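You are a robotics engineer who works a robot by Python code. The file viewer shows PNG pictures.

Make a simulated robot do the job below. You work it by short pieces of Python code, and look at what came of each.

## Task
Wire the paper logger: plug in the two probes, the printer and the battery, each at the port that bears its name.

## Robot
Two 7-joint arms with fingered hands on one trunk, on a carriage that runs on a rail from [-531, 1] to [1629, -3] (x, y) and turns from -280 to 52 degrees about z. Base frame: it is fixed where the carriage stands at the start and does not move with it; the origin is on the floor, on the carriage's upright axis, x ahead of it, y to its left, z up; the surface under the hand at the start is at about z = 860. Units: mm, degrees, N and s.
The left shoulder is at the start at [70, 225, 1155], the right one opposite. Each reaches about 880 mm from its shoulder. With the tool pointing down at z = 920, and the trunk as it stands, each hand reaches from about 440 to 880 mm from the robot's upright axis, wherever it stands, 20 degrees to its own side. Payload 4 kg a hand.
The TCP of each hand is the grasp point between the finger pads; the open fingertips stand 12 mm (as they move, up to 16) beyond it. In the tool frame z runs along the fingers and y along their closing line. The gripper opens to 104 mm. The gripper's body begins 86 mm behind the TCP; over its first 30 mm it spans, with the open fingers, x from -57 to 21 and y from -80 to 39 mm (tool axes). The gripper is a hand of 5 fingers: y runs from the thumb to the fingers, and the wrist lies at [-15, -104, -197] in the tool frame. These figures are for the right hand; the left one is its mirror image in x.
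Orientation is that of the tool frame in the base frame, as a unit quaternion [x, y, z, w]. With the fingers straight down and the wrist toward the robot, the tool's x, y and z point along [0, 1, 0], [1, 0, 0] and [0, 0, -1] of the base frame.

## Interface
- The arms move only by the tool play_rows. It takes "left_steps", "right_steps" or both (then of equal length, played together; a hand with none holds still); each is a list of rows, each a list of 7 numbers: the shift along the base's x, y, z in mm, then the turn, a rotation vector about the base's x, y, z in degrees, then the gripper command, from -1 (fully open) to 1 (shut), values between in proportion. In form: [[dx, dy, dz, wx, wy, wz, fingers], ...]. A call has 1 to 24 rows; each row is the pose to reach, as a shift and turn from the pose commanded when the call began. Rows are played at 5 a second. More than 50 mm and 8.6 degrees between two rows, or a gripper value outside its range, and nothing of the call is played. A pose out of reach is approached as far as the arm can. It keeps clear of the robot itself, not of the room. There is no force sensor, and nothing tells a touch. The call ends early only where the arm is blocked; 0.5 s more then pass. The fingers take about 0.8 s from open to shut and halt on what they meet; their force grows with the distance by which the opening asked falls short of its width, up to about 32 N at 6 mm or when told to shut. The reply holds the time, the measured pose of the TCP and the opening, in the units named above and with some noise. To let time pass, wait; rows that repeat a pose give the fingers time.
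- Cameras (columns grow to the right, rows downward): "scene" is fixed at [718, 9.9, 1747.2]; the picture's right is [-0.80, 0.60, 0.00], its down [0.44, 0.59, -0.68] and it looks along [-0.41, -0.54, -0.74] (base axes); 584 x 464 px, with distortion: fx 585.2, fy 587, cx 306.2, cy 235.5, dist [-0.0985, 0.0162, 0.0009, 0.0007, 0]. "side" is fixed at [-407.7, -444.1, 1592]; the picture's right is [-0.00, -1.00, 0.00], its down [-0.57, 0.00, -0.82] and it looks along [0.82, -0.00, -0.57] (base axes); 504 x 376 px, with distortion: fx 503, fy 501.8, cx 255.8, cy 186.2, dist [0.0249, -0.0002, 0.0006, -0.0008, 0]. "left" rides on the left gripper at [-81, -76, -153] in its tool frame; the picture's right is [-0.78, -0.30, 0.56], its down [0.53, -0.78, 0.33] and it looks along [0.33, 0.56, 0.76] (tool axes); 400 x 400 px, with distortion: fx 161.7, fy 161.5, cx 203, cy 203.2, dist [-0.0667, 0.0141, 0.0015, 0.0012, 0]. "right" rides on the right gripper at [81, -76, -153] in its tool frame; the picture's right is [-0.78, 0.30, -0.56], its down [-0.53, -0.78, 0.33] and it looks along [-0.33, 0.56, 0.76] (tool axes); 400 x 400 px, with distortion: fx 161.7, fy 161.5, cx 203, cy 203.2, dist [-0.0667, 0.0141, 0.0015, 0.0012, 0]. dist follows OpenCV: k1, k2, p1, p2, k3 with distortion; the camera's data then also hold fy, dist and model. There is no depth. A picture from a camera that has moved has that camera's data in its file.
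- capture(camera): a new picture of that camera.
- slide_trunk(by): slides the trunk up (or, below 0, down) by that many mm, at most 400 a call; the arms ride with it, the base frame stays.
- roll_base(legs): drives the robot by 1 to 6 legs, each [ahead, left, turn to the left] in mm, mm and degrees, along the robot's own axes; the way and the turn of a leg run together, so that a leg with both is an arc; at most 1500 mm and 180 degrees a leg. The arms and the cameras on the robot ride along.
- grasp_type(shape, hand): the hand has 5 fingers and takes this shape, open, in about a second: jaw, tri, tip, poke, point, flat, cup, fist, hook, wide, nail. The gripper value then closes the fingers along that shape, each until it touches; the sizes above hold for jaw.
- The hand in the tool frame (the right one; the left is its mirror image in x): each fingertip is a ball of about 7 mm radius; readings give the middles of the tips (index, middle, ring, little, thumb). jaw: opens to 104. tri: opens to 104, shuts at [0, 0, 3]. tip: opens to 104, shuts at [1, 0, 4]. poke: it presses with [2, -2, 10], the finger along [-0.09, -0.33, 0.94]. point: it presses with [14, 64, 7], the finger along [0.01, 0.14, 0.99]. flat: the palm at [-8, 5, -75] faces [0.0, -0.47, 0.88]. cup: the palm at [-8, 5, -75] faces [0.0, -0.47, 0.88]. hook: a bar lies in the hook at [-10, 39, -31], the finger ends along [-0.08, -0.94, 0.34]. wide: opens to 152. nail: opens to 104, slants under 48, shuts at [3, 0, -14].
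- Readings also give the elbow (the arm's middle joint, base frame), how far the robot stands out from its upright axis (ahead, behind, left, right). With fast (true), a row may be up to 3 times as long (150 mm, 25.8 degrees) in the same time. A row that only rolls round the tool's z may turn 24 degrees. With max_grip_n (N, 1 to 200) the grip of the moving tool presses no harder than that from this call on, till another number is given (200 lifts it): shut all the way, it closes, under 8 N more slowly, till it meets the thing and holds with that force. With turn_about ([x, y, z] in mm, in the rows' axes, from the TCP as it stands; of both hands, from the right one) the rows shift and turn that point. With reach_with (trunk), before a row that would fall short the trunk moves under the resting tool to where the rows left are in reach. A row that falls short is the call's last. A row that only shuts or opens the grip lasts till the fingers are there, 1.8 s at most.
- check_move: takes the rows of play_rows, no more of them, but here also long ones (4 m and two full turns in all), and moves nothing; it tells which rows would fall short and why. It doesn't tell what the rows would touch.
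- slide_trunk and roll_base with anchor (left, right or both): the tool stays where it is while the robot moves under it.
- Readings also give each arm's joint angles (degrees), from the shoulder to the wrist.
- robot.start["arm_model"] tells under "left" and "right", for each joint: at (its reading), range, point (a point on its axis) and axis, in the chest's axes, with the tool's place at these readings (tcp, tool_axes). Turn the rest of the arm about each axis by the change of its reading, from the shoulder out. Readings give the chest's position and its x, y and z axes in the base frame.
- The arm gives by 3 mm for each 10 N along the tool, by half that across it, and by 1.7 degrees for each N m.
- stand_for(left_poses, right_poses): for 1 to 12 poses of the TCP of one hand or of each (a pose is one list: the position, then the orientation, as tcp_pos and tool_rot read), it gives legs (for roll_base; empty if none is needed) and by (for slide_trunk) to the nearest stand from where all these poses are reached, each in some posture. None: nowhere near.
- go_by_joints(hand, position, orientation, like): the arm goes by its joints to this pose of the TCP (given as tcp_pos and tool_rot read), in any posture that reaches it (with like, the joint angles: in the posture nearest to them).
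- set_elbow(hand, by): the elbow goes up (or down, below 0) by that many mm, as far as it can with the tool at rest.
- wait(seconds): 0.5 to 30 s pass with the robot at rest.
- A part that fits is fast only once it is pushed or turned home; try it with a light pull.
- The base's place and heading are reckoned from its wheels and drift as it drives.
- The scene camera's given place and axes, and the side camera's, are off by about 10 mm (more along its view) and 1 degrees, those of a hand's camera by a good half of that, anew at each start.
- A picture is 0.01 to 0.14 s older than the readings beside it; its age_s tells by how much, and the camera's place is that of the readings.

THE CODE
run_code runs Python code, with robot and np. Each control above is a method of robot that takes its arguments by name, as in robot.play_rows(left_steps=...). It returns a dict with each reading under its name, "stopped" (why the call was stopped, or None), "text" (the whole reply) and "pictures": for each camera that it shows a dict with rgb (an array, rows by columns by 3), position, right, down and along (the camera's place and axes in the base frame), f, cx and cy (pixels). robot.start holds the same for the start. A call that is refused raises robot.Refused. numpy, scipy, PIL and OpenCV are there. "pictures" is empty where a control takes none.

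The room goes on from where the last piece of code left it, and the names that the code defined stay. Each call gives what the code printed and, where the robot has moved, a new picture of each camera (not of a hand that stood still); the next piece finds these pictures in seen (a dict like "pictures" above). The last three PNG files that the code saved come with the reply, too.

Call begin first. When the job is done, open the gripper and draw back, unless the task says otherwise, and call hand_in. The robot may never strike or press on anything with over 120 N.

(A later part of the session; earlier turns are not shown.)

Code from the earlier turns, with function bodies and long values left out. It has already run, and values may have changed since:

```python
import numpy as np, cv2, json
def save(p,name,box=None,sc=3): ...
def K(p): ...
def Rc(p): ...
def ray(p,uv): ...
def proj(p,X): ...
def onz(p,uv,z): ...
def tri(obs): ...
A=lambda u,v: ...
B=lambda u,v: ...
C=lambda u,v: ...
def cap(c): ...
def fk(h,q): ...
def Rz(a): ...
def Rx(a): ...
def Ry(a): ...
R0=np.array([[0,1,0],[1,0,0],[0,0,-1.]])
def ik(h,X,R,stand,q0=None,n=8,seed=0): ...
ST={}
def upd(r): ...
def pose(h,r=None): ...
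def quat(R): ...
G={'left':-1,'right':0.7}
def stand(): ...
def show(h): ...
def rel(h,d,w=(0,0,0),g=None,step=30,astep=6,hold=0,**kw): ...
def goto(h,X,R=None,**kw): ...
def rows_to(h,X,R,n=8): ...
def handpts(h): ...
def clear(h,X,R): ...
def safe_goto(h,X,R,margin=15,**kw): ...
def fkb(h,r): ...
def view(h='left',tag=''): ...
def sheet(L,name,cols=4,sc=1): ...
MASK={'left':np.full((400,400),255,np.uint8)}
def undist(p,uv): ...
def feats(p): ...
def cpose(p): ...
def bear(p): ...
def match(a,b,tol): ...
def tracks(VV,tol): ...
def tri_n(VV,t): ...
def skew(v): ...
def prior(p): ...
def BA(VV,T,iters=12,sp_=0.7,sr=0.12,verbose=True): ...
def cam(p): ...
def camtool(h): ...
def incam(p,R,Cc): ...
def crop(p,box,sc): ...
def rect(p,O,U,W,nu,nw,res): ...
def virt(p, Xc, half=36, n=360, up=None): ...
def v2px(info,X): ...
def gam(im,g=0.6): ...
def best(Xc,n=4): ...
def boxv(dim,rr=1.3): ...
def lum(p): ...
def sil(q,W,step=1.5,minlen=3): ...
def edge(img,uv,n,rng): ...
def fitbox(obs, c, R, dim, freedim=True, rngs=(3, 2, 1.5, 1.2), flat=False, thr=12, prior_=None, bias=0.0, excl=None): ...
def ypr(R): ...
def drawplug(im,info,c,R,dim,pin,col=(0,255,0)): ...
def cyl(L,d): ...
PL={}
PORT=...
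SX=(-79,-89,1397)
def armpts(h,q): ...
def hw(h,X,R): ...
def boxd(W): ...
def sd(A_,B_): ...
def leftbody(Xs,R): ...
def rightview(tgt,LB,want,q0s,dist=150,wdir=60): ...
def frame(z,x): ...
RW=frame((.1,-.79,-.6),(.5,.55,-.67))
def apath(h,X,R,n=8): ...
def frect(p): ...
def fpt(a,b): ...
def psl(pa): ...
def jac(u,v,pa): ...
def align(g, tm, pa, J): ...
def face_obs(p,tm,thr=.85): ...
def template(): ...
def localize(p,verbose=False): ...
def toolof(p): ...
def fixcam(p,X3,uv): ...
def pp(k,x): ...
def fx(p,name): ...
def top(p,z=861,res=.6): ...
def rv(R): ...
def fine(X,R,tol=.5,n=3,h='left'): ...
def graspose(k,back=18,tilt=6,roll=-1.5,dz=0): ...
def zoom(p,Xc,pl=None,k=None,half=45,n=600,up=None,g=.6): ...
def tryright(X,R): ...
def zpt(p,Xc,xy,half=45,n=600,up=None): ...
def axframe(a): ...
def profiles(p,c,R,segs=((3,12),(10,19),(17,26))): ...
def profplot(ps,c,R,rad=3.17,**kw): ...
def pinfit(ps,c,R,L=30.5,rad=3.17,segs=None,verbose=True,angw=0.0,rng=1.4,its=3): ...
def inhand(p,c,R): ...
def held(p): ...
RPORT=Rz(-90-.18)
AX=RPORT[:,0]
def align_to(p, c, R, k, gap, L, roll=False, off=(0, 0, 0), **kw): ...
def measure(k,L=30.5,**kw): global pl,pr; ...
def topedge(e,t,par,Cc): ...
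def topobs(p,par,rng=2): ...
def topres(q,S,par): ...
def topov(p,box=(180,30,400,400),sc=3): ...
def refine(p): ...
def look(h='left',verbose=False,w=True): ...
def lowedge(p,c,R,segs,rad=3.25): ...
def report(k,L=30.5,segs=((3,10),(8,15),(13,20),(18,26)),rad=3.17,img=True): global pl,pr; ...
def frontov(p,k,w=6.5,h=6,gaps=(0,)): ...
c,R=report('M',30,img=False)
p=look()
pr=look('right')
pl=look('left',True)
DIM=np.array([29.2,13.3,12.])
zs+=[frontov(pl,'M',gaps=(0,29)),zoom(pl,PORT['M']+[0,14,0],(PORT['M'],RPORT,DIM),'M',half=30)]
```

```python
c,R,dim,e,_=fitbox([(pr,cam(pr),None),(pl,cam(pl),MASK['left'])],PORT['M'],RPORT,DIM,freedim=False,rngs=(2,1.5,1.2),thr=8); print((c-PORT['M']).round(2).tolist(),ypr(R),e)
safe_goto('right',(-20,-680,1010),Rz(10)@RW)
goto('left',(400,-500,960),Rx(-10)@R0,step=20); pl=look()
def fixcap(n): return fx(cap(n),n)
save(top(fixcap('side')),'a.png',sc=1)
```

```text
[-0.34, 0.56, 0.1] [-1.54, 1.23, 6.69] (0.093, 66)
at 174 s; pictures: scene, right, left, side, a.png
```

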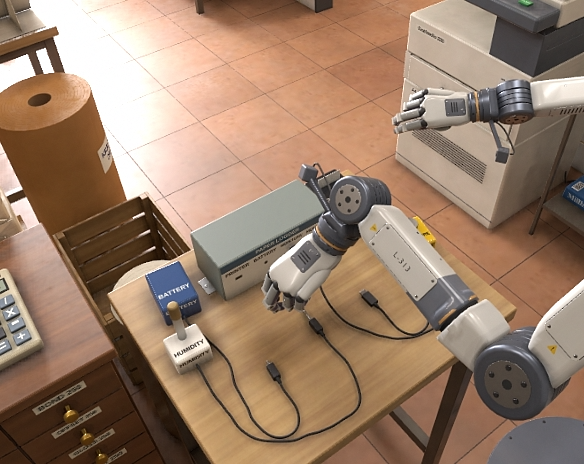

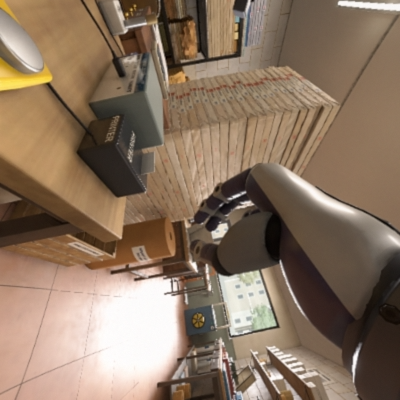

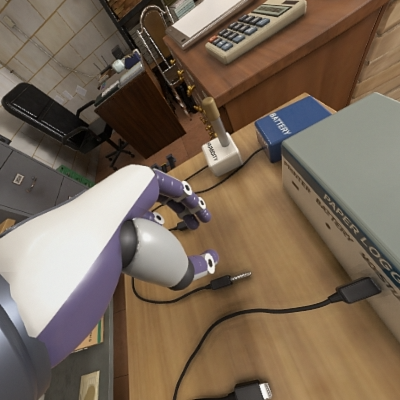

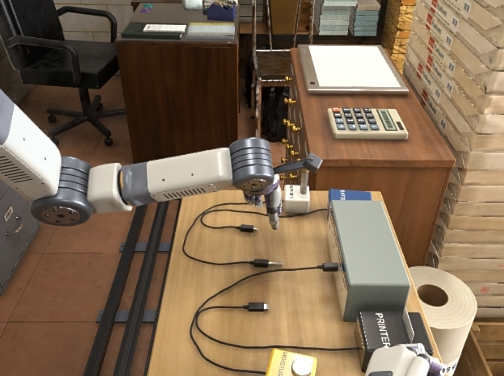

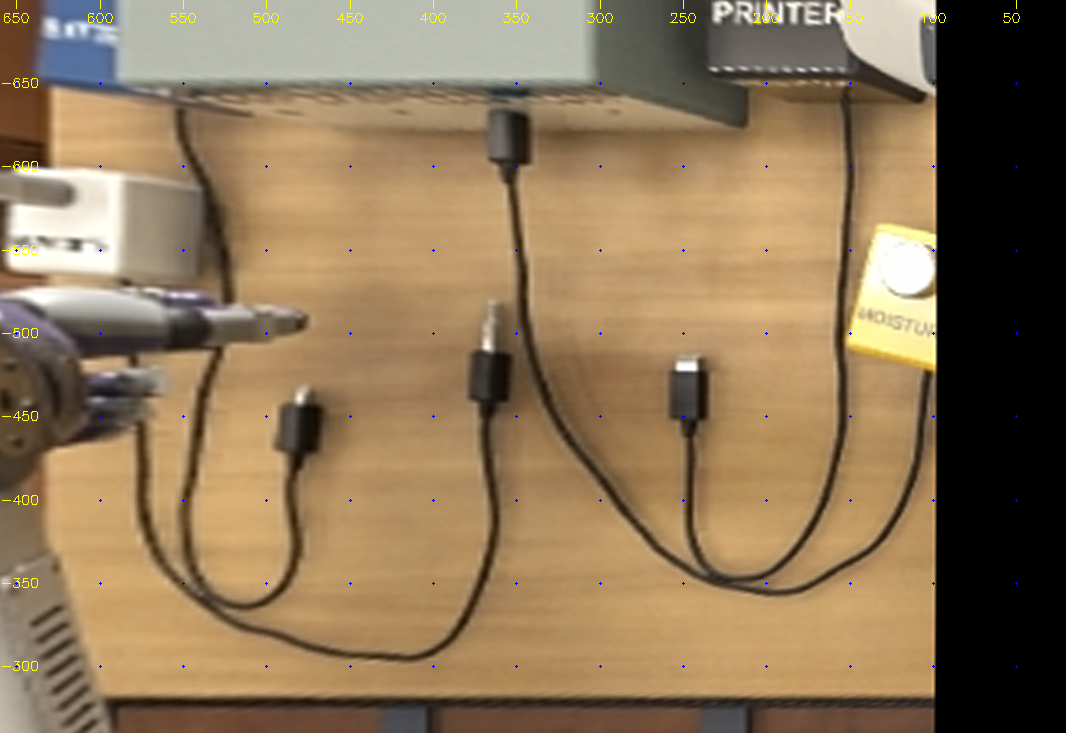

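```python
Xg,Rg=graspose('H',back=17,tilt=5,roll=0,dz=1.3); print(Xg)
G['left']=0.52
goto('left',Xg+[0,0,60],Rg,step=20); goto('left',Xg+[0,0,22],Rg,step=12)
p=fine(Xg+[0,0,20],Rg,n=2,tol=.8)
c,R,dim,e,_=fitbox([(p,cam(p),None),(pl,cam(pl),MASK['left'])],*PL['H'],freedim=False,rngs=(2,1.5,1.2),flat=True,prior_=lambda c,R:np.array([(c[2]-865.3)*5])); print(c,ypr(R),e,PL['H'][0])
rel('left',Xg+[0,0,7]-p['tool'][0],step=6); p=look(); print(p['tool'][0]-Xg)
rel('left',Xg-p['tool'][0],step=3); p=look(); print(p['tool'][0]-Xg,rv(p['tool'][1]@Rg.T),ST['left_opening'])
sheet([zoom(p,PL['H'][0]),zoom(p,PL['H'][0],PL['H'],'H')],'a.png',2)
```

```text
[ 361.7 -472.   872.7]
 err [-1.26, -0.29, -1.32] [0.17, -0.09, 0.17] sd [0.09, 0.12, 0.13]
 err [-0.02, -0.2, -0.59] [-0.24, 0.21, -0.32] sd [0.09, 0.12, 0.12]
[ 361.4 -488.2  865.3] [-2.7, 0.0, 0.0] (0.011, 19) [ 360.8 -489.3  865.4]
[-0.4 -0.3  7.3]
[-0.1 -0.2  0.2] [ 0.2 -0.3  0.3] 23.4
at 181 s; pictures: scene, left, side, a.png
```

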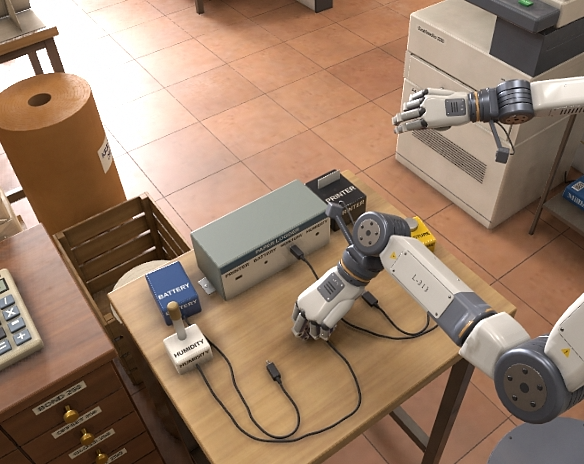

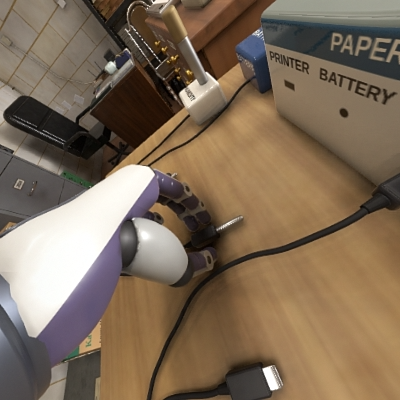

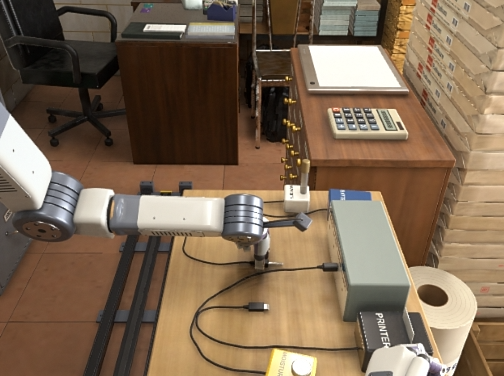

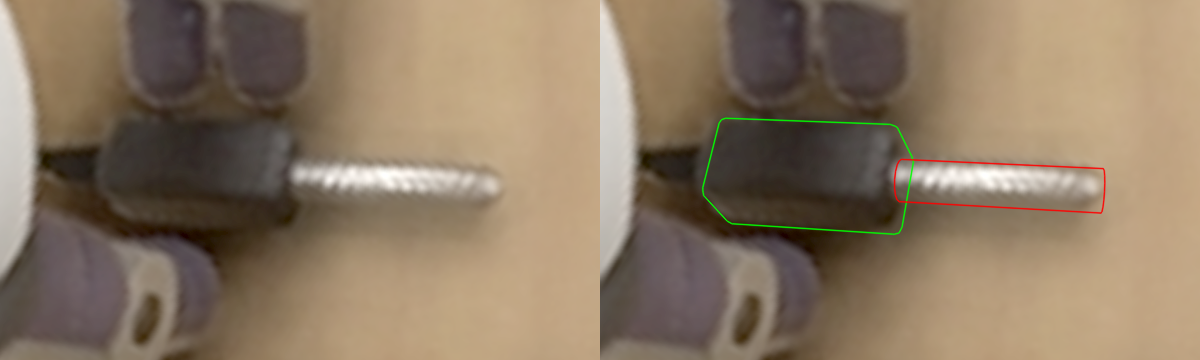

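```python
rel('left',(0.3,1.3,-.8)); p0=look(); print(p0['tool'][0]-Xg)
rel('left',(0,0,0),g=1,hold=3,max_grip_n=6); p1=look(); print(p1['tool'][0]-Xg,ST['left_opening'],ST['left_fingertips'])
rel('left',(0,0,0),g=1,hold=3,max_grip_n=18); p2=look(); print(p2['tool'][0]-Xg,ST['left_opening'],ST['left_fingertips'])
rel('left',(0,0,15),step=3); rel('left',(0,-5,50),step=8); p3_=look(); print(ST['left_opening'],ST['left_fingertips'])
sheet([gam(crop(p,(175,195,260,265),6)[0]) for p in(p1,p2,p3_)],'a.png',3)
```

```text
[-0.3  1.2  0.4]
[-0.   1.3  0.3] 10.4 [[-8.2, 13.0, 3.9], [9.2, 13.2, 4.2], [24.3, -5.9, -63.7], [36.1, -7.4, -69.2], [-0.2, -11.8, 2.9]]
[-0.2  1.1 -0. ] 9.9 [[-9.2, 12.9, 3.3], [9.0, 11.9, 4.0], [25.4, -3.8, -65.0], [36.6, -4.9, -71.2], [1.8, -10.1, 3.4]]
0.0 [[-8.9, 5.2, 3.3], [8.8, 3.6, 2.8], [25.3, -3.1, -65.4], [36.7, -4.6, -70.0], [-1.1, -0.3, 1.6]]
at 189 s; pictures: scene, left, side, a.png
```

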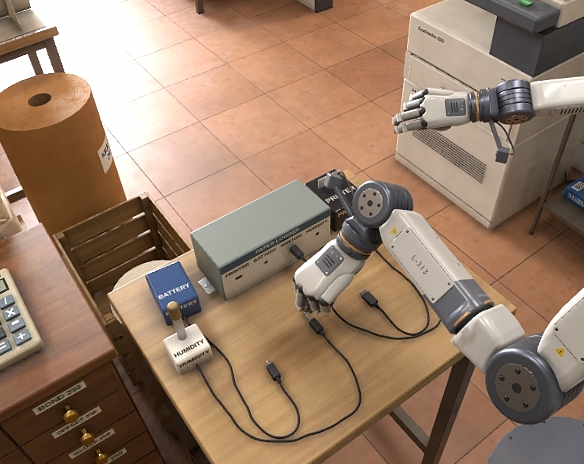

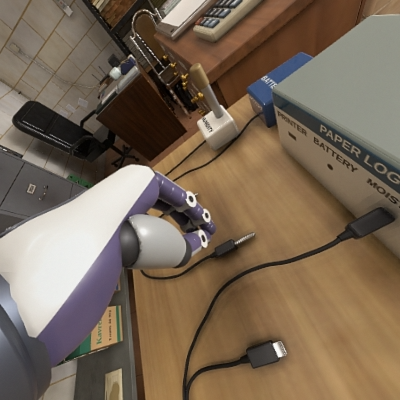

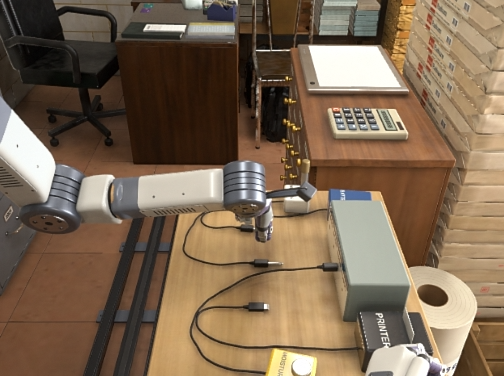

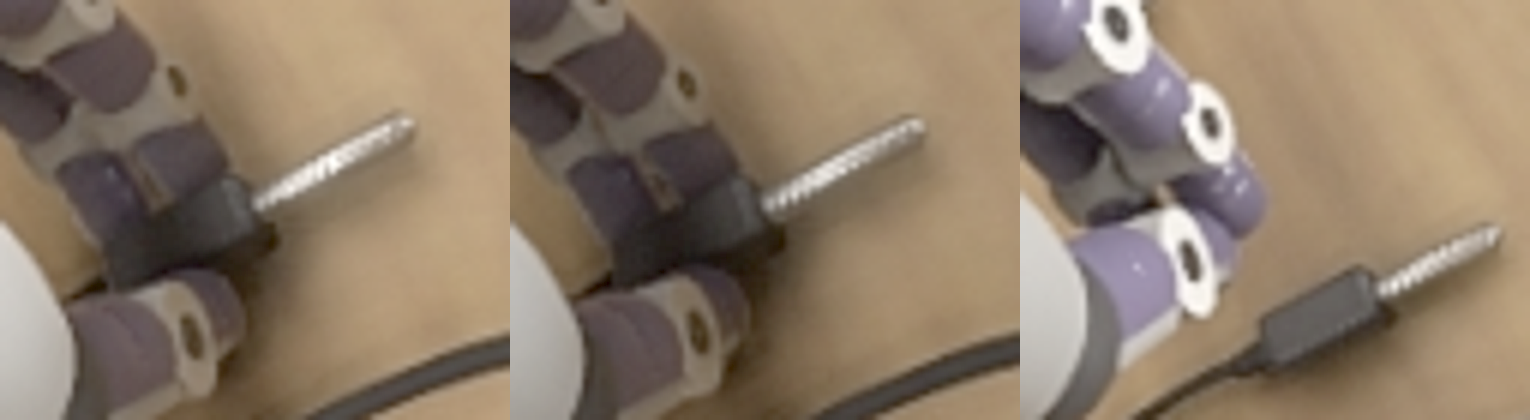

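```python
rel('left',(0,10,25),g=0.4,max_grip_n=25)
upd(robot.grasp_type(shape='nail',hand='left'))
for g in(0.3,0.52):
    rel('left',(0,0,0),g=g,hold=4); print(g,ST['left_opening'],ST['left_fingertips'])
goto('left',(340,-500,945),R0,step=20)
X_,R_=(150,-640,1000),Rz(25)@RW; a=tryright(X_,R_)
if a and a[0]>25: safe_goto('right',X_,R_,step=25)
pr=look('right'); pl=look('left'); Xt,Rt=pl['tool']
sheet([zoom(pr,Xt+Rt@[0,0,-25],half=60),zoom(pl,Xt+Rt@[0,0,-15],half=60),zoom(fixcap('scene'),Xt+Rt@[0,0,-25],half=80,up=(-1,0,0)),zoom(fixcap('side'),Xt+Rt@[0,0,-25],half=80)],'a.png',2)
```

```text
0.3 37.0 [[-0.9, 26.4, -13.9], [9.3, -3.2, -47.0], [26.0, -6.7, -55.0], [36.0, -7.6, -62.0], [-1.8, -26.2, -15.1]]
0.52 23.8 [[-3.6, 20.4, -13.0], [9.3, -3.2, -47.0], [26.0, -6.7, -55.0], [36.0, -7.6, -62.0], [-3.5, -19.7, -14.6]]
arm clearance (64, 124) hand (np.float64(35.6), 'prn', 2) cam [  41.8 -502.3 1002.4]
at 200 s; pictures: scene, right, left, side, a.png
```

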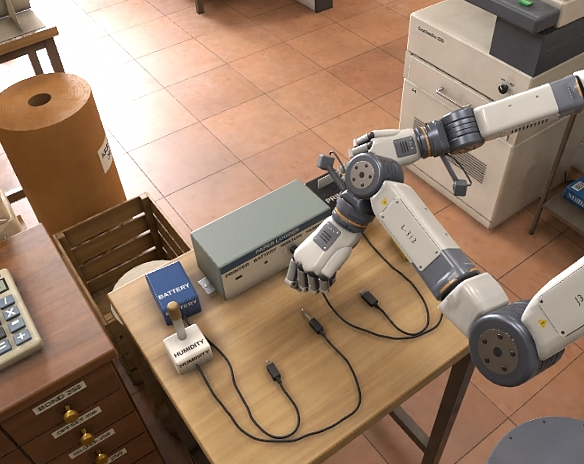

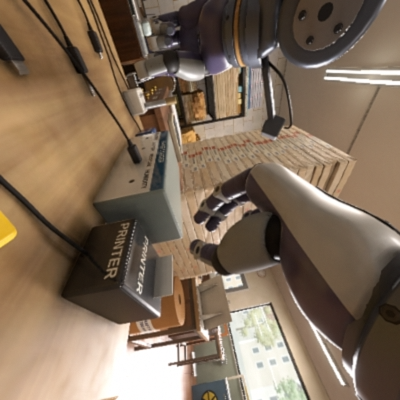

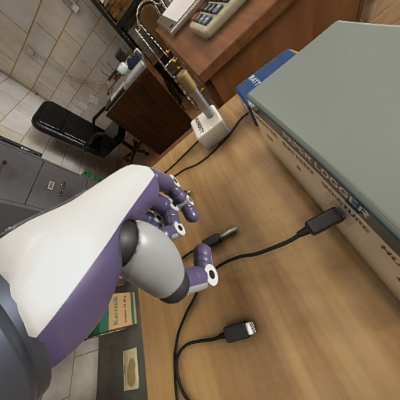

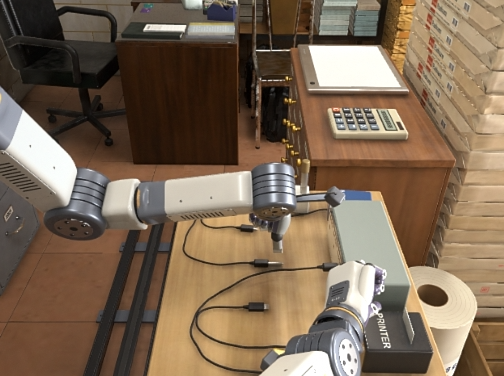

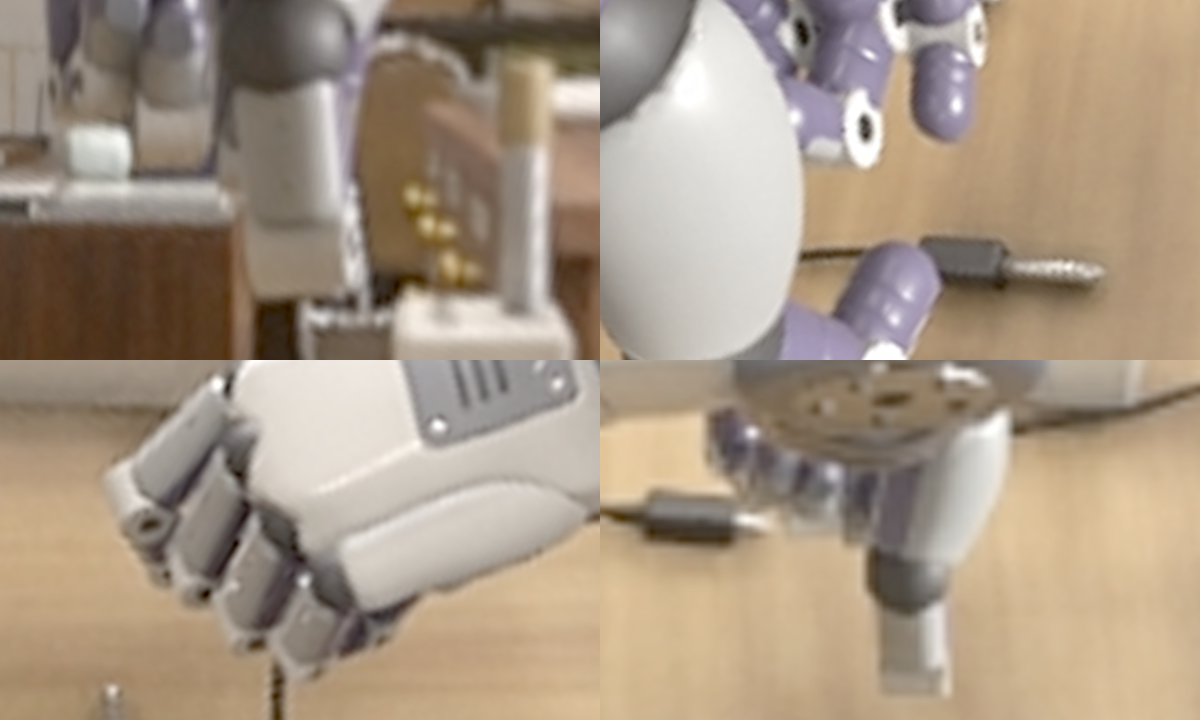

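```python
safe_goto('right',(20,-680,1005),Rz(10)@RW)
goto('left',(420,-450,935),Rx(-10)@R0,step=20); pa=look()
def refit(k,ps,rngs=(4,3,2,1.5,1.2)):
    c0,R_,d=PL[k]; z=859.3+d[2]/2
    c,R,dim,e,_=fitbox([(p,cam(p),None) for p in ps],c0,R_,d,freedim=False,rngs=rngs,flat=True,prior_=lambda c,R:np.array([(c[2]-z)*5])); print(k,c,ypr(R),e); PL[k]=(c,R,dim)
    return [zoom(p,c,PL[k],k) for p in ps]
zs=refit('H',[pl,pa]); sheet(zs,'b.png',2)
def nailpose(k,back=19,tilt=3,roll=0):
    c,R,dim=PL[k]; Rt=Rz(ypr(R)[0])@Ry(roll)@Rx(-tilt)@R0; X=c-R[:,0]*back; X[2]=859.3+9
    return X-Rt@[-3.3,0,-14],Rt
Xg,Rg=nailpose('H'); print(Xg)
goto('left',Xg+[0,0,60],Rg,step=20); goto('left',Xg+[0,0,27],Rg,step=12); p=fine(Xg+[0,0,25],Rg,n=2,tol=.8)
rel('left',Xg+[0,0,8]-p['tool'][0],step=5); p=look(); print(p['tool'][0]-Xg)
sheet([zoom(p,PL['H'][0]),zoom(p,PL['H'][0],PL['H'],'H')],'a.png',2)
```

```text
H [ 361.8 -488.4  865.5] [-0.91, -0.0, -0.01] (0.094, 49)
[ 362.2 -466.9  854.1]
 err [-0.41, 1.06, -2.09] [0.06, -0.13, 0.14] sd [0.12, 0.13, 0.15]
 err [-0.05, 0.15, -0.64] [-0.37, 0.17, 0.13] sd [0.11, 0.13, 0.14]
[0.  0.  7.7]
at 209 s; pictures: scene, right, left, side, b.png, a.png
```

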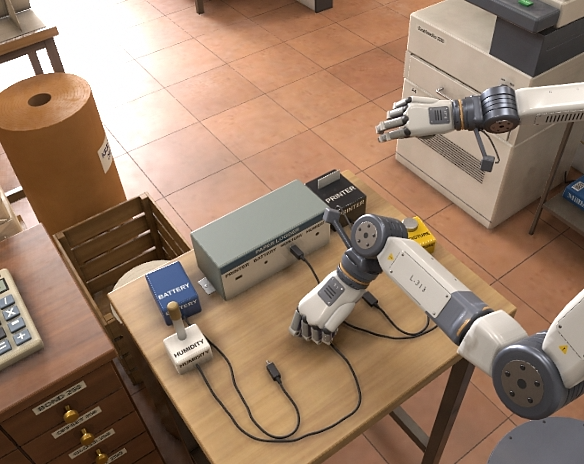

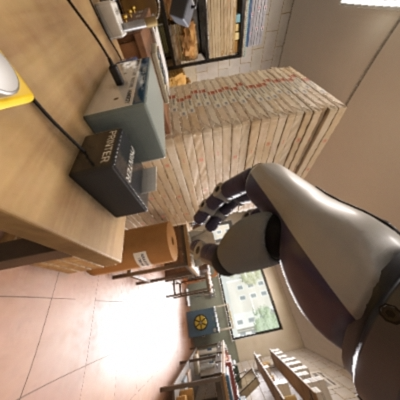

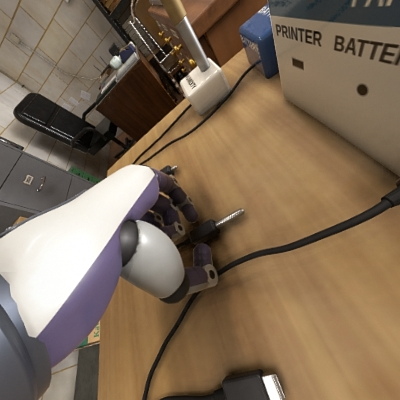

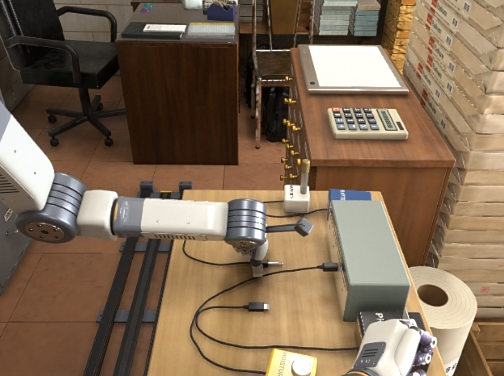

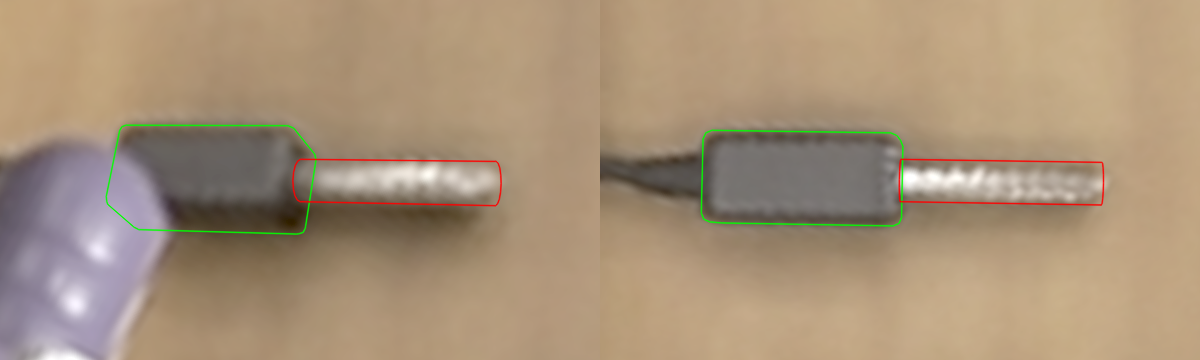

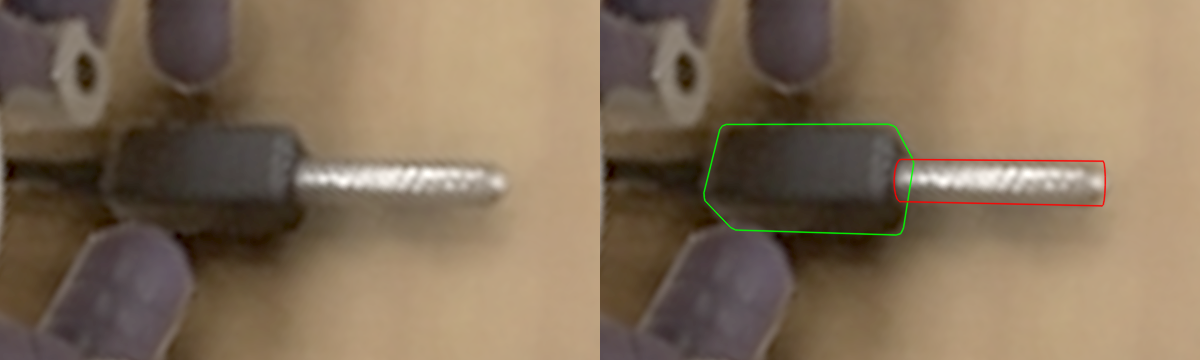

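```python
def descend(p,Xg,steps=(4,2,2,2,2)):
    z0=p['tool'][0][2]; cmd=0
    for d in steps:
        rel('left',(0,0,-d),step=2); cmd+=d; p=look(); lag=p['tool'][0][2]-(z0-cmd); print(' z',(p['tool'][0]-Xg).round(2).tolist(),'lag',round(lag,2),np.array(ST['left_fingertips'])[[0,4]].tolist())
        if lag>1.3: break
    return p,lag
p,lag=descend(p,Xg)
sheet([zoom(p,PL['H'][0]),zoom(p,PL['H'][0],PL['H'],'H')],'a.png',2)
```

```text
z [-0.5, -0.84, 3.24] lag -0.48 [[-3.6, 20.4, -13.0], [-3.5, -19.7, -14.6]]
 z [-0.61, -0.73, 2.19] lag 0.46 [[-3.6, 20.4, -13.0], [-3.5, -19.7, -14.6]]
 z [-0.55, -0.91, 0.17] lag 0.45 [[-3.6, 20.4, -13.0], [-2.7, -19.5, -14.8]]
 z [-0.57, -1.19, -0.76] lag 1.51 [[-1.6, 20.5, -13.5], [-1.9, -19.4, -14.6]]
at 214 s; pictures: scene, left, side, a.png
```

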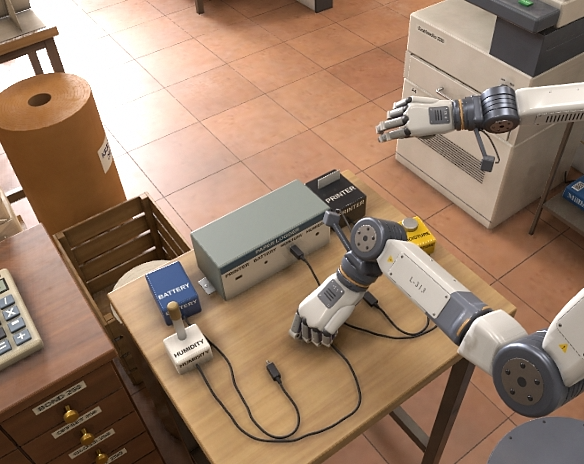

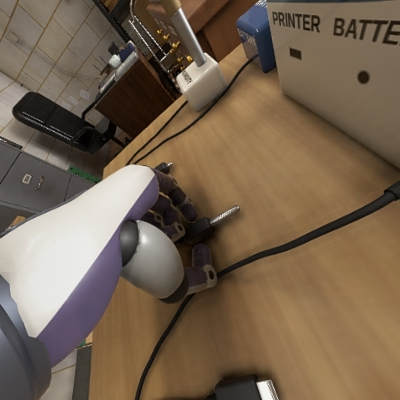

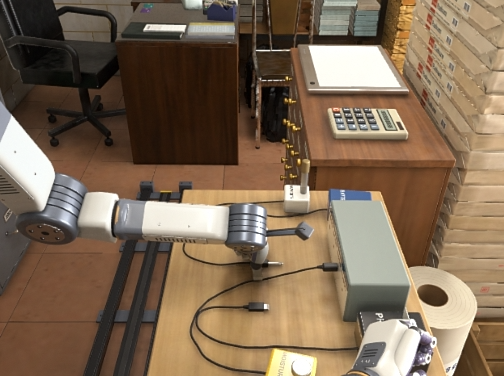

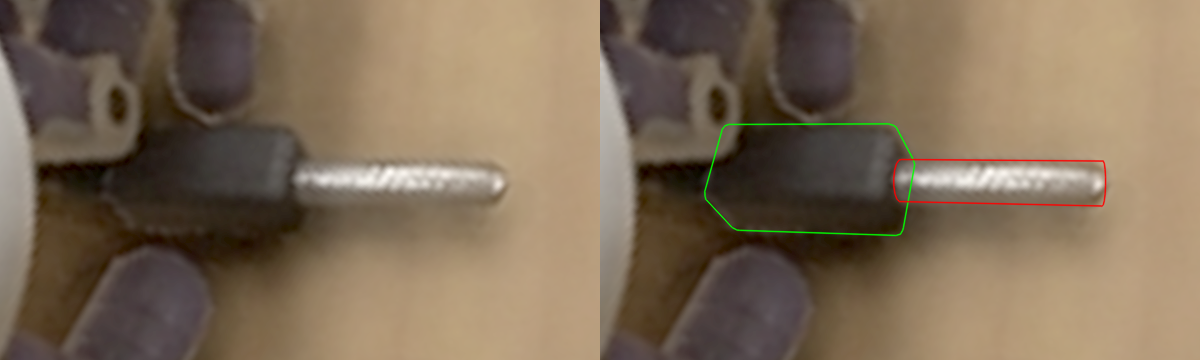

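```python
rel('left',(0.5,1.5,0.6)); 
def st(tag=''): print(tag,ST['left_opening'],np.array(ST['left_fingertips'])[[0,4]].tolist())
rel('left',(0,0,0),g=1,hold=3,max_grip_n=5); p1=look(); st(p1['tool'][0]-Xg)
rel('left',(0,0,0),g=1,hold=3,max_grip_n=15); p2=look(); st(p2['tool'][0]-Xg)
rel('left',(0,0,16),step=4); p3_=look(); st(p3_['tool'][0]-Xg)
sheet([gam(crop(p,(165,190,250,270),6)[0]) for p in(p1,p2,p3_)],'a.png',3)
```

```text
[-0.6  0.7 -0. ] 6.8 [[-4.4, 8.4, -13.0], [-3.5, -15.1, -14.6]]
[-0.3  0.8  0.2] 5.3 [[-3.6, 8.9, -12.6], [-4.2, -15.3, -14.9]]
[-0.   1.3 14.4] 4.9 [[-3.1, 9.5, -12.4], [-4.5, -14.0, -15.2]]
at 219 s; pictures: scene, left, side, a.png
```

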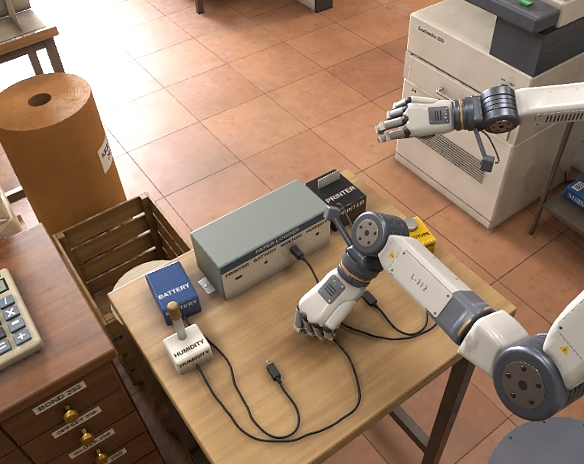

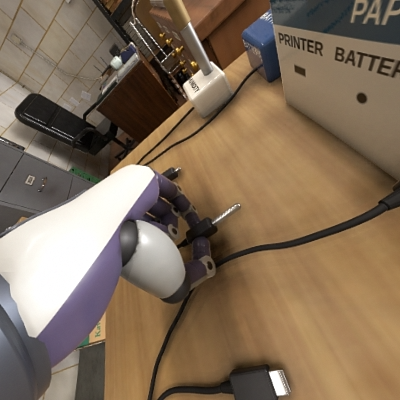

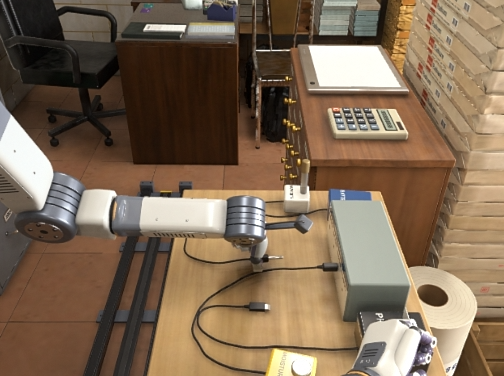

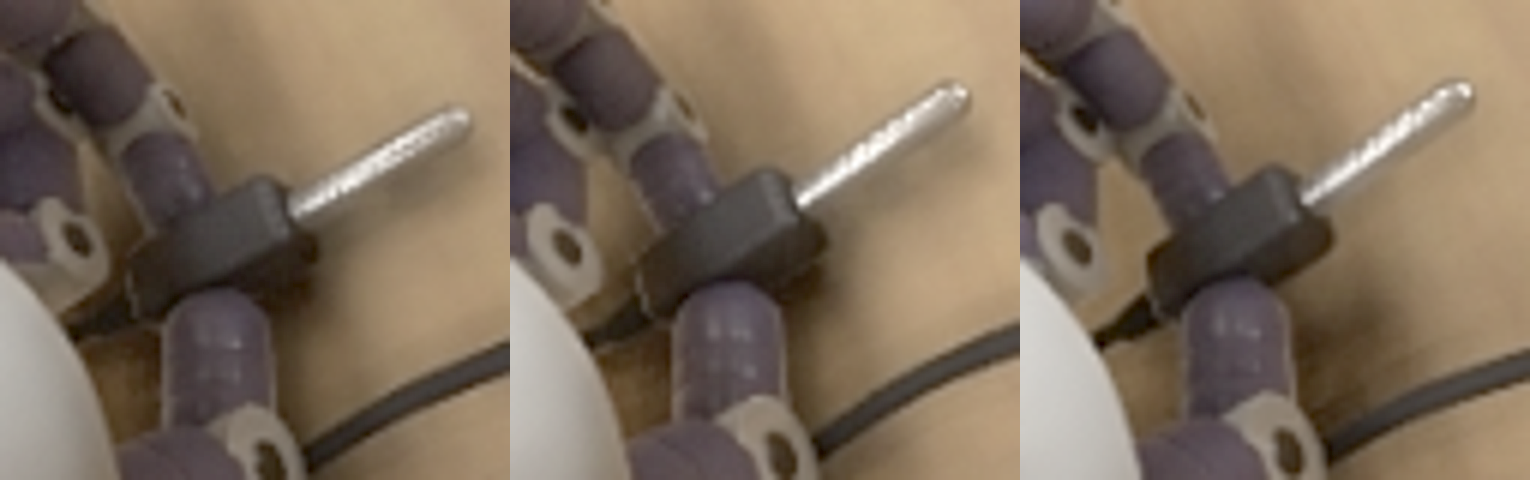

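```python
rel('left',(0,-10,55),step=8); st()
X_,R_=(50,-685,992),Rz(12)@RW
LB=leftbody([PORT['H']+[0,19,-14],PORT['H']+[0,95,-10],PORT['H']+[0,95,20]],Rx(-4)@R0); o=ik('right',X_,R_,SX,q0=np.array(ST['right_joint angles'])); print('final clearance',sd(np.vstack([hw('right',np.array(X_),R_),armpts('right',o[0][1])]),LB).min())
goto('left',(252,-520,922),Rx(-3)@R0,step=10); st()
goto('left',(250,-525,900),Rx(-3)@R0,step=8); st()
a=tryright(X_,R_)
if a and a[0]>20: safe_goto('right',X_,R_,step=20)
pr=look('right',True); pl=look('left',True); Xt,Rt=pl['tool']; c0=Xt+Rt@[-21,-2,-13]
sheet([zoom(pr,c0),zoom(pl,c0)],'a.png',2)
```

```text
4.9 [[-3.1, 9.5, -12.4], [-4.5, -14.0, -15.2]]
final clearance 26.769684325197105
 4.8 [[-3.1, 9.5, -12.4], [-4.5, -14.0, -15.2]]
 4.8 [[-3.1, 9.5, -12.4], [-4.5, -14.0, -15.2]]
arm clearance (62, 157) hand (np.float64(40.4), 'prn', 0) cam [ -24.4 -526.5  994.4]
right loc n 202 face 1 shift [0.12, -0.76, 0.28] sd [0.41, 0.17, 0.25]
left loc n 57 face 2 shift [-0.46, 1.31, -0.43] sd [0.14, 0.11, 0.37]
at 227 s; pictures: scene, right, left, side, a.png
```

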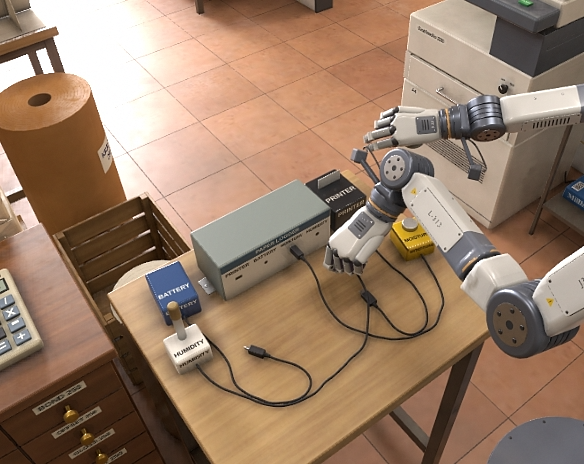

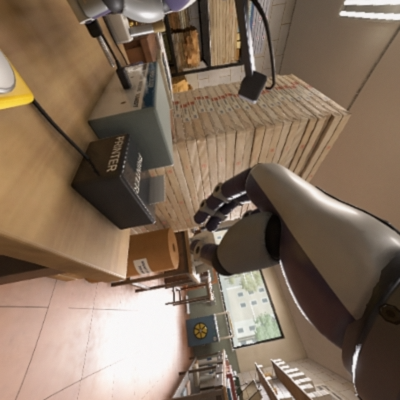

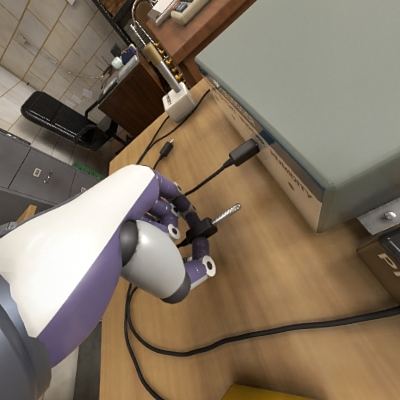

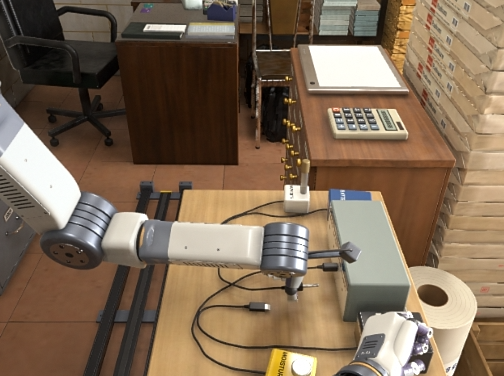

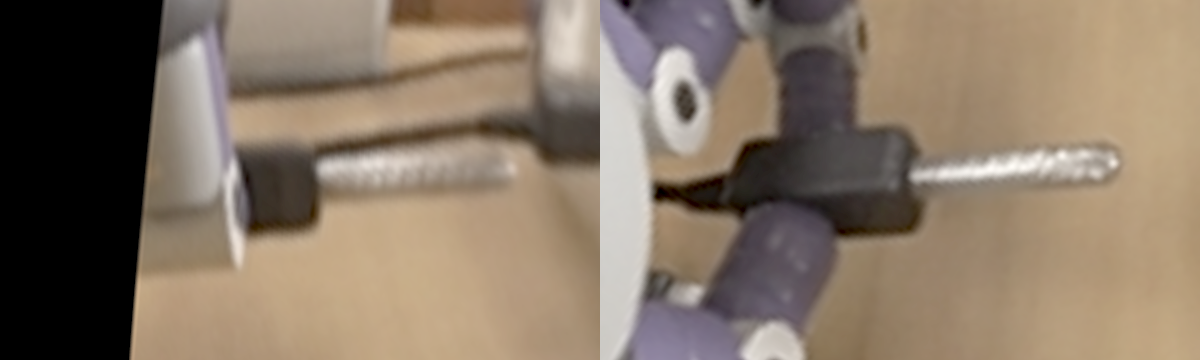

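```python
b_,e1=tri([zpt(pr,c0,(316,181)),zpt(pl,c0,(313,176))]); t_,e2=tri([zpt(pr,c0,(516,172)),zpt(pl,c0,(522,161))])
print(b_,e1,t_,e2,np.linalg.norm(t_-b_)); R=axframe(t_-b_); print(ypr(R)); c=t_-R[:,0]*30.3
IH=inhand(pl,c,R); print(IH[0])
align_to(pl,c,R,'H',18,30,step=6,astep=2); rel('right',(15,0,0),(0,0,4))
c,R=report('H',30); print(pr['sd'],len(pr['fo']))
```

```text
[ 251.  -547.4  913.7] [[-0.0, -0.3], [0.3, -0.0]] [ 252.9 -578.1  914.6] [[-0.0, -0.2], [0.3, -0.1]] 30.75517517191834
[3.61, 1.5, -0.0]
[-23.6  -1.3 -12.7]
move [-2.19, -24.36, -4.84] [1.5, -0.0, -3.79]
tip-port [-0.18, 16.66, -0.15] ypr [0.07, -0.01, 0.1] sd [0.31, 0.21, 0.13] open 4.8 tips [[-3.1, 9.5, -12.4], [9.4, -3.9, -57.5], [-4.5, -14.0, -15.2]]
  right view: pin lower by [0.25, 0.25, 0.35, 0.15] [-0.31, -0.0, -0.95]
[0.4 0.2 0.3] 1
at 230 s; pictures: scene, right, left, side, a.png, b.png
```

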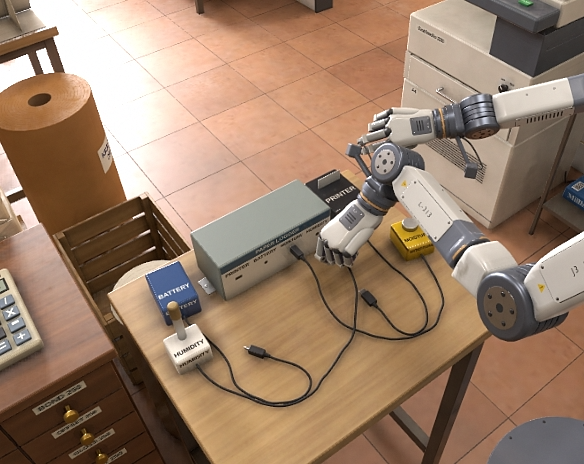

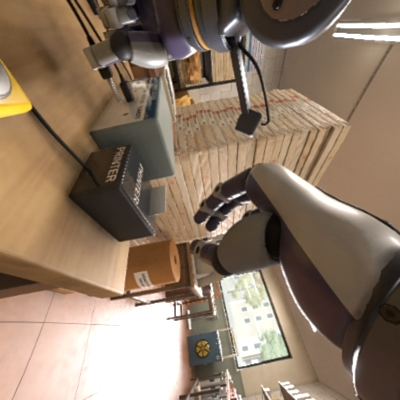

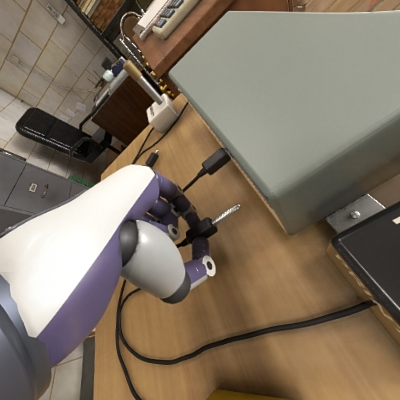

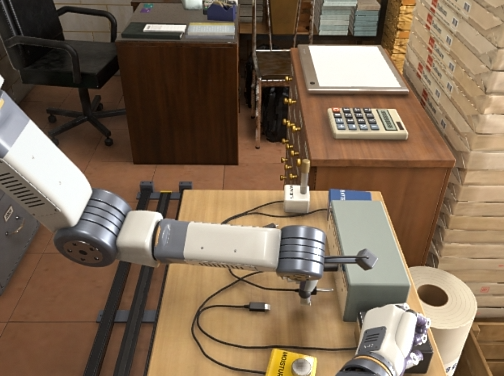

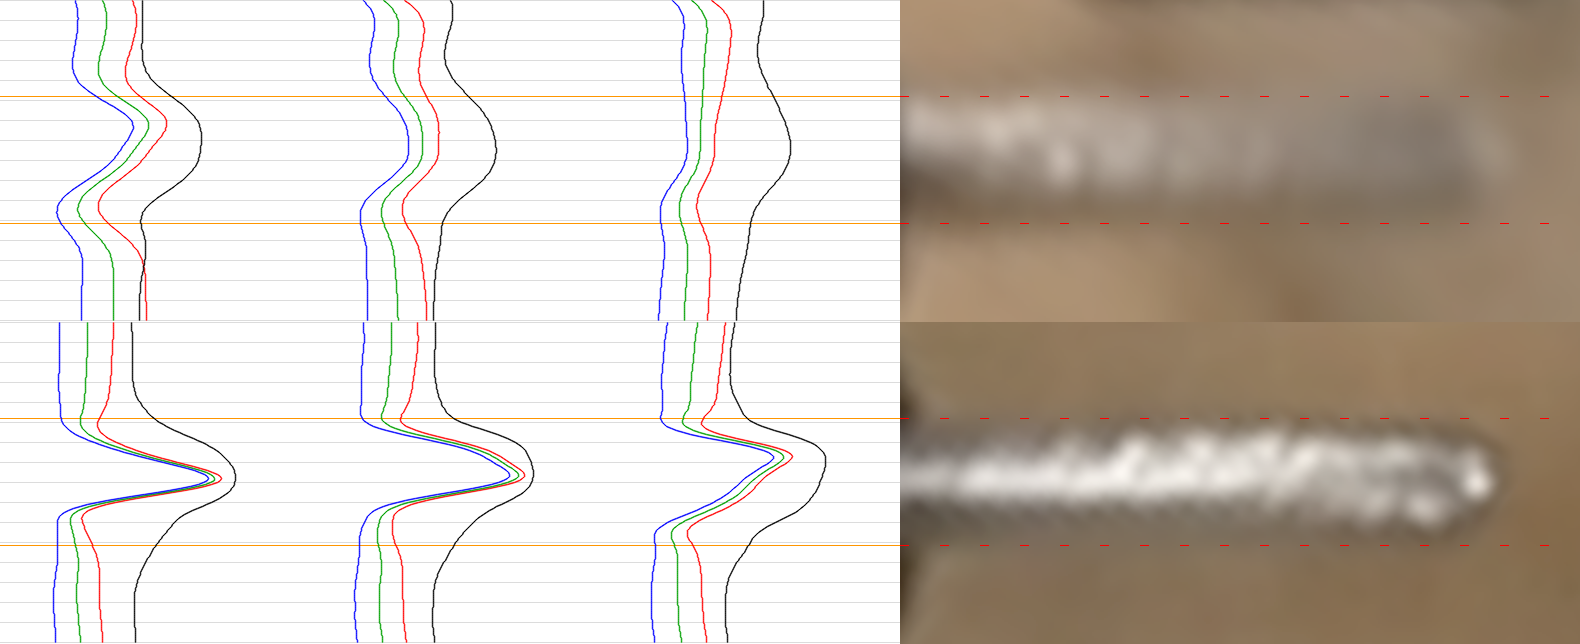

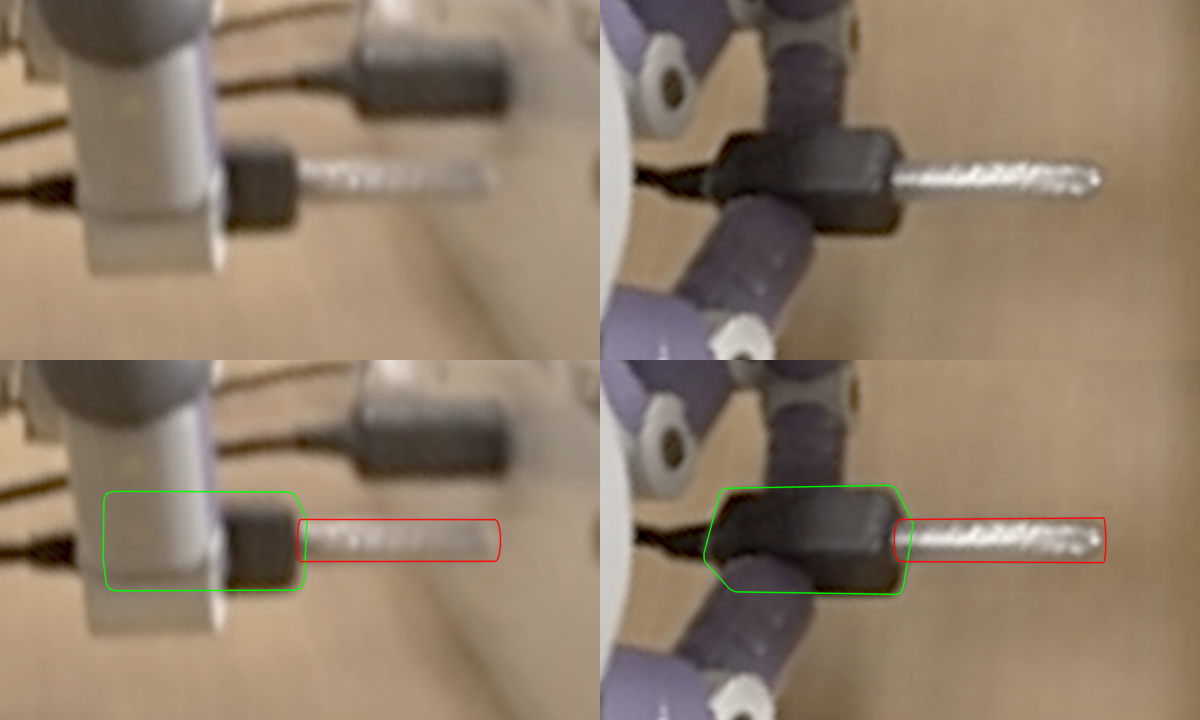

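```python
Xt,Rt=pl['tool']
def planeview(p,xt,res=.2):
    Xt,Rt=p['tool']; im=rect(p,Xt+Rt@[xt,-70,-90],Rt[:,1],Rt[:,2],int(160/res),int(105/res),res)[0]; im=np.ascontiguousarray(gam(np.clip(im,0,255).astype(np.uint8)))
    for y in range(-60,90,10):
        for z in range(-80,15,10): cv2.circle(im,(int((y+70)/res),int((z+90)/res)),1,(255,255,0),-1)
        cv2.putText(im,str(y),(int((y+70)/res)-10,12),0,.4,(255,255,0))
    for z in range(-80,15,10): cv2.putText(im,str(z),(0,int((z+90)/res)+4),0,.4,(255,255,0))
    return im
c,R=held(pl); Xf=Xt+PORT['H']-c
for dx in(-6.5,6.5):
    for dz in(6,):
        for dy in (0,29): print('M corner in tool at the end',Rt.T@(PORT['M']+[dx,dy,dz]-Xf))
sheet([planeview(pl,-13),planeview(pl,-4)],'a.png',2)
sc_=fixcap('scene'); save(zoom(sc_,Xt+Rt@[0,30,-30],half=80,n=900,up=(-1,0,0)),'b.png',sc=1)
```

```text
M corner in tool at the end [-20.7  52.2 -18.9]
M corner in tool at the end [  8.2  50.4 -19.6]
M corner in tool at the end [-19.9  65.1 -18.9]
M corner in tool at the end [  9.   63.3 -19.7]
at 230 s; pictures: a.png, b.png
```

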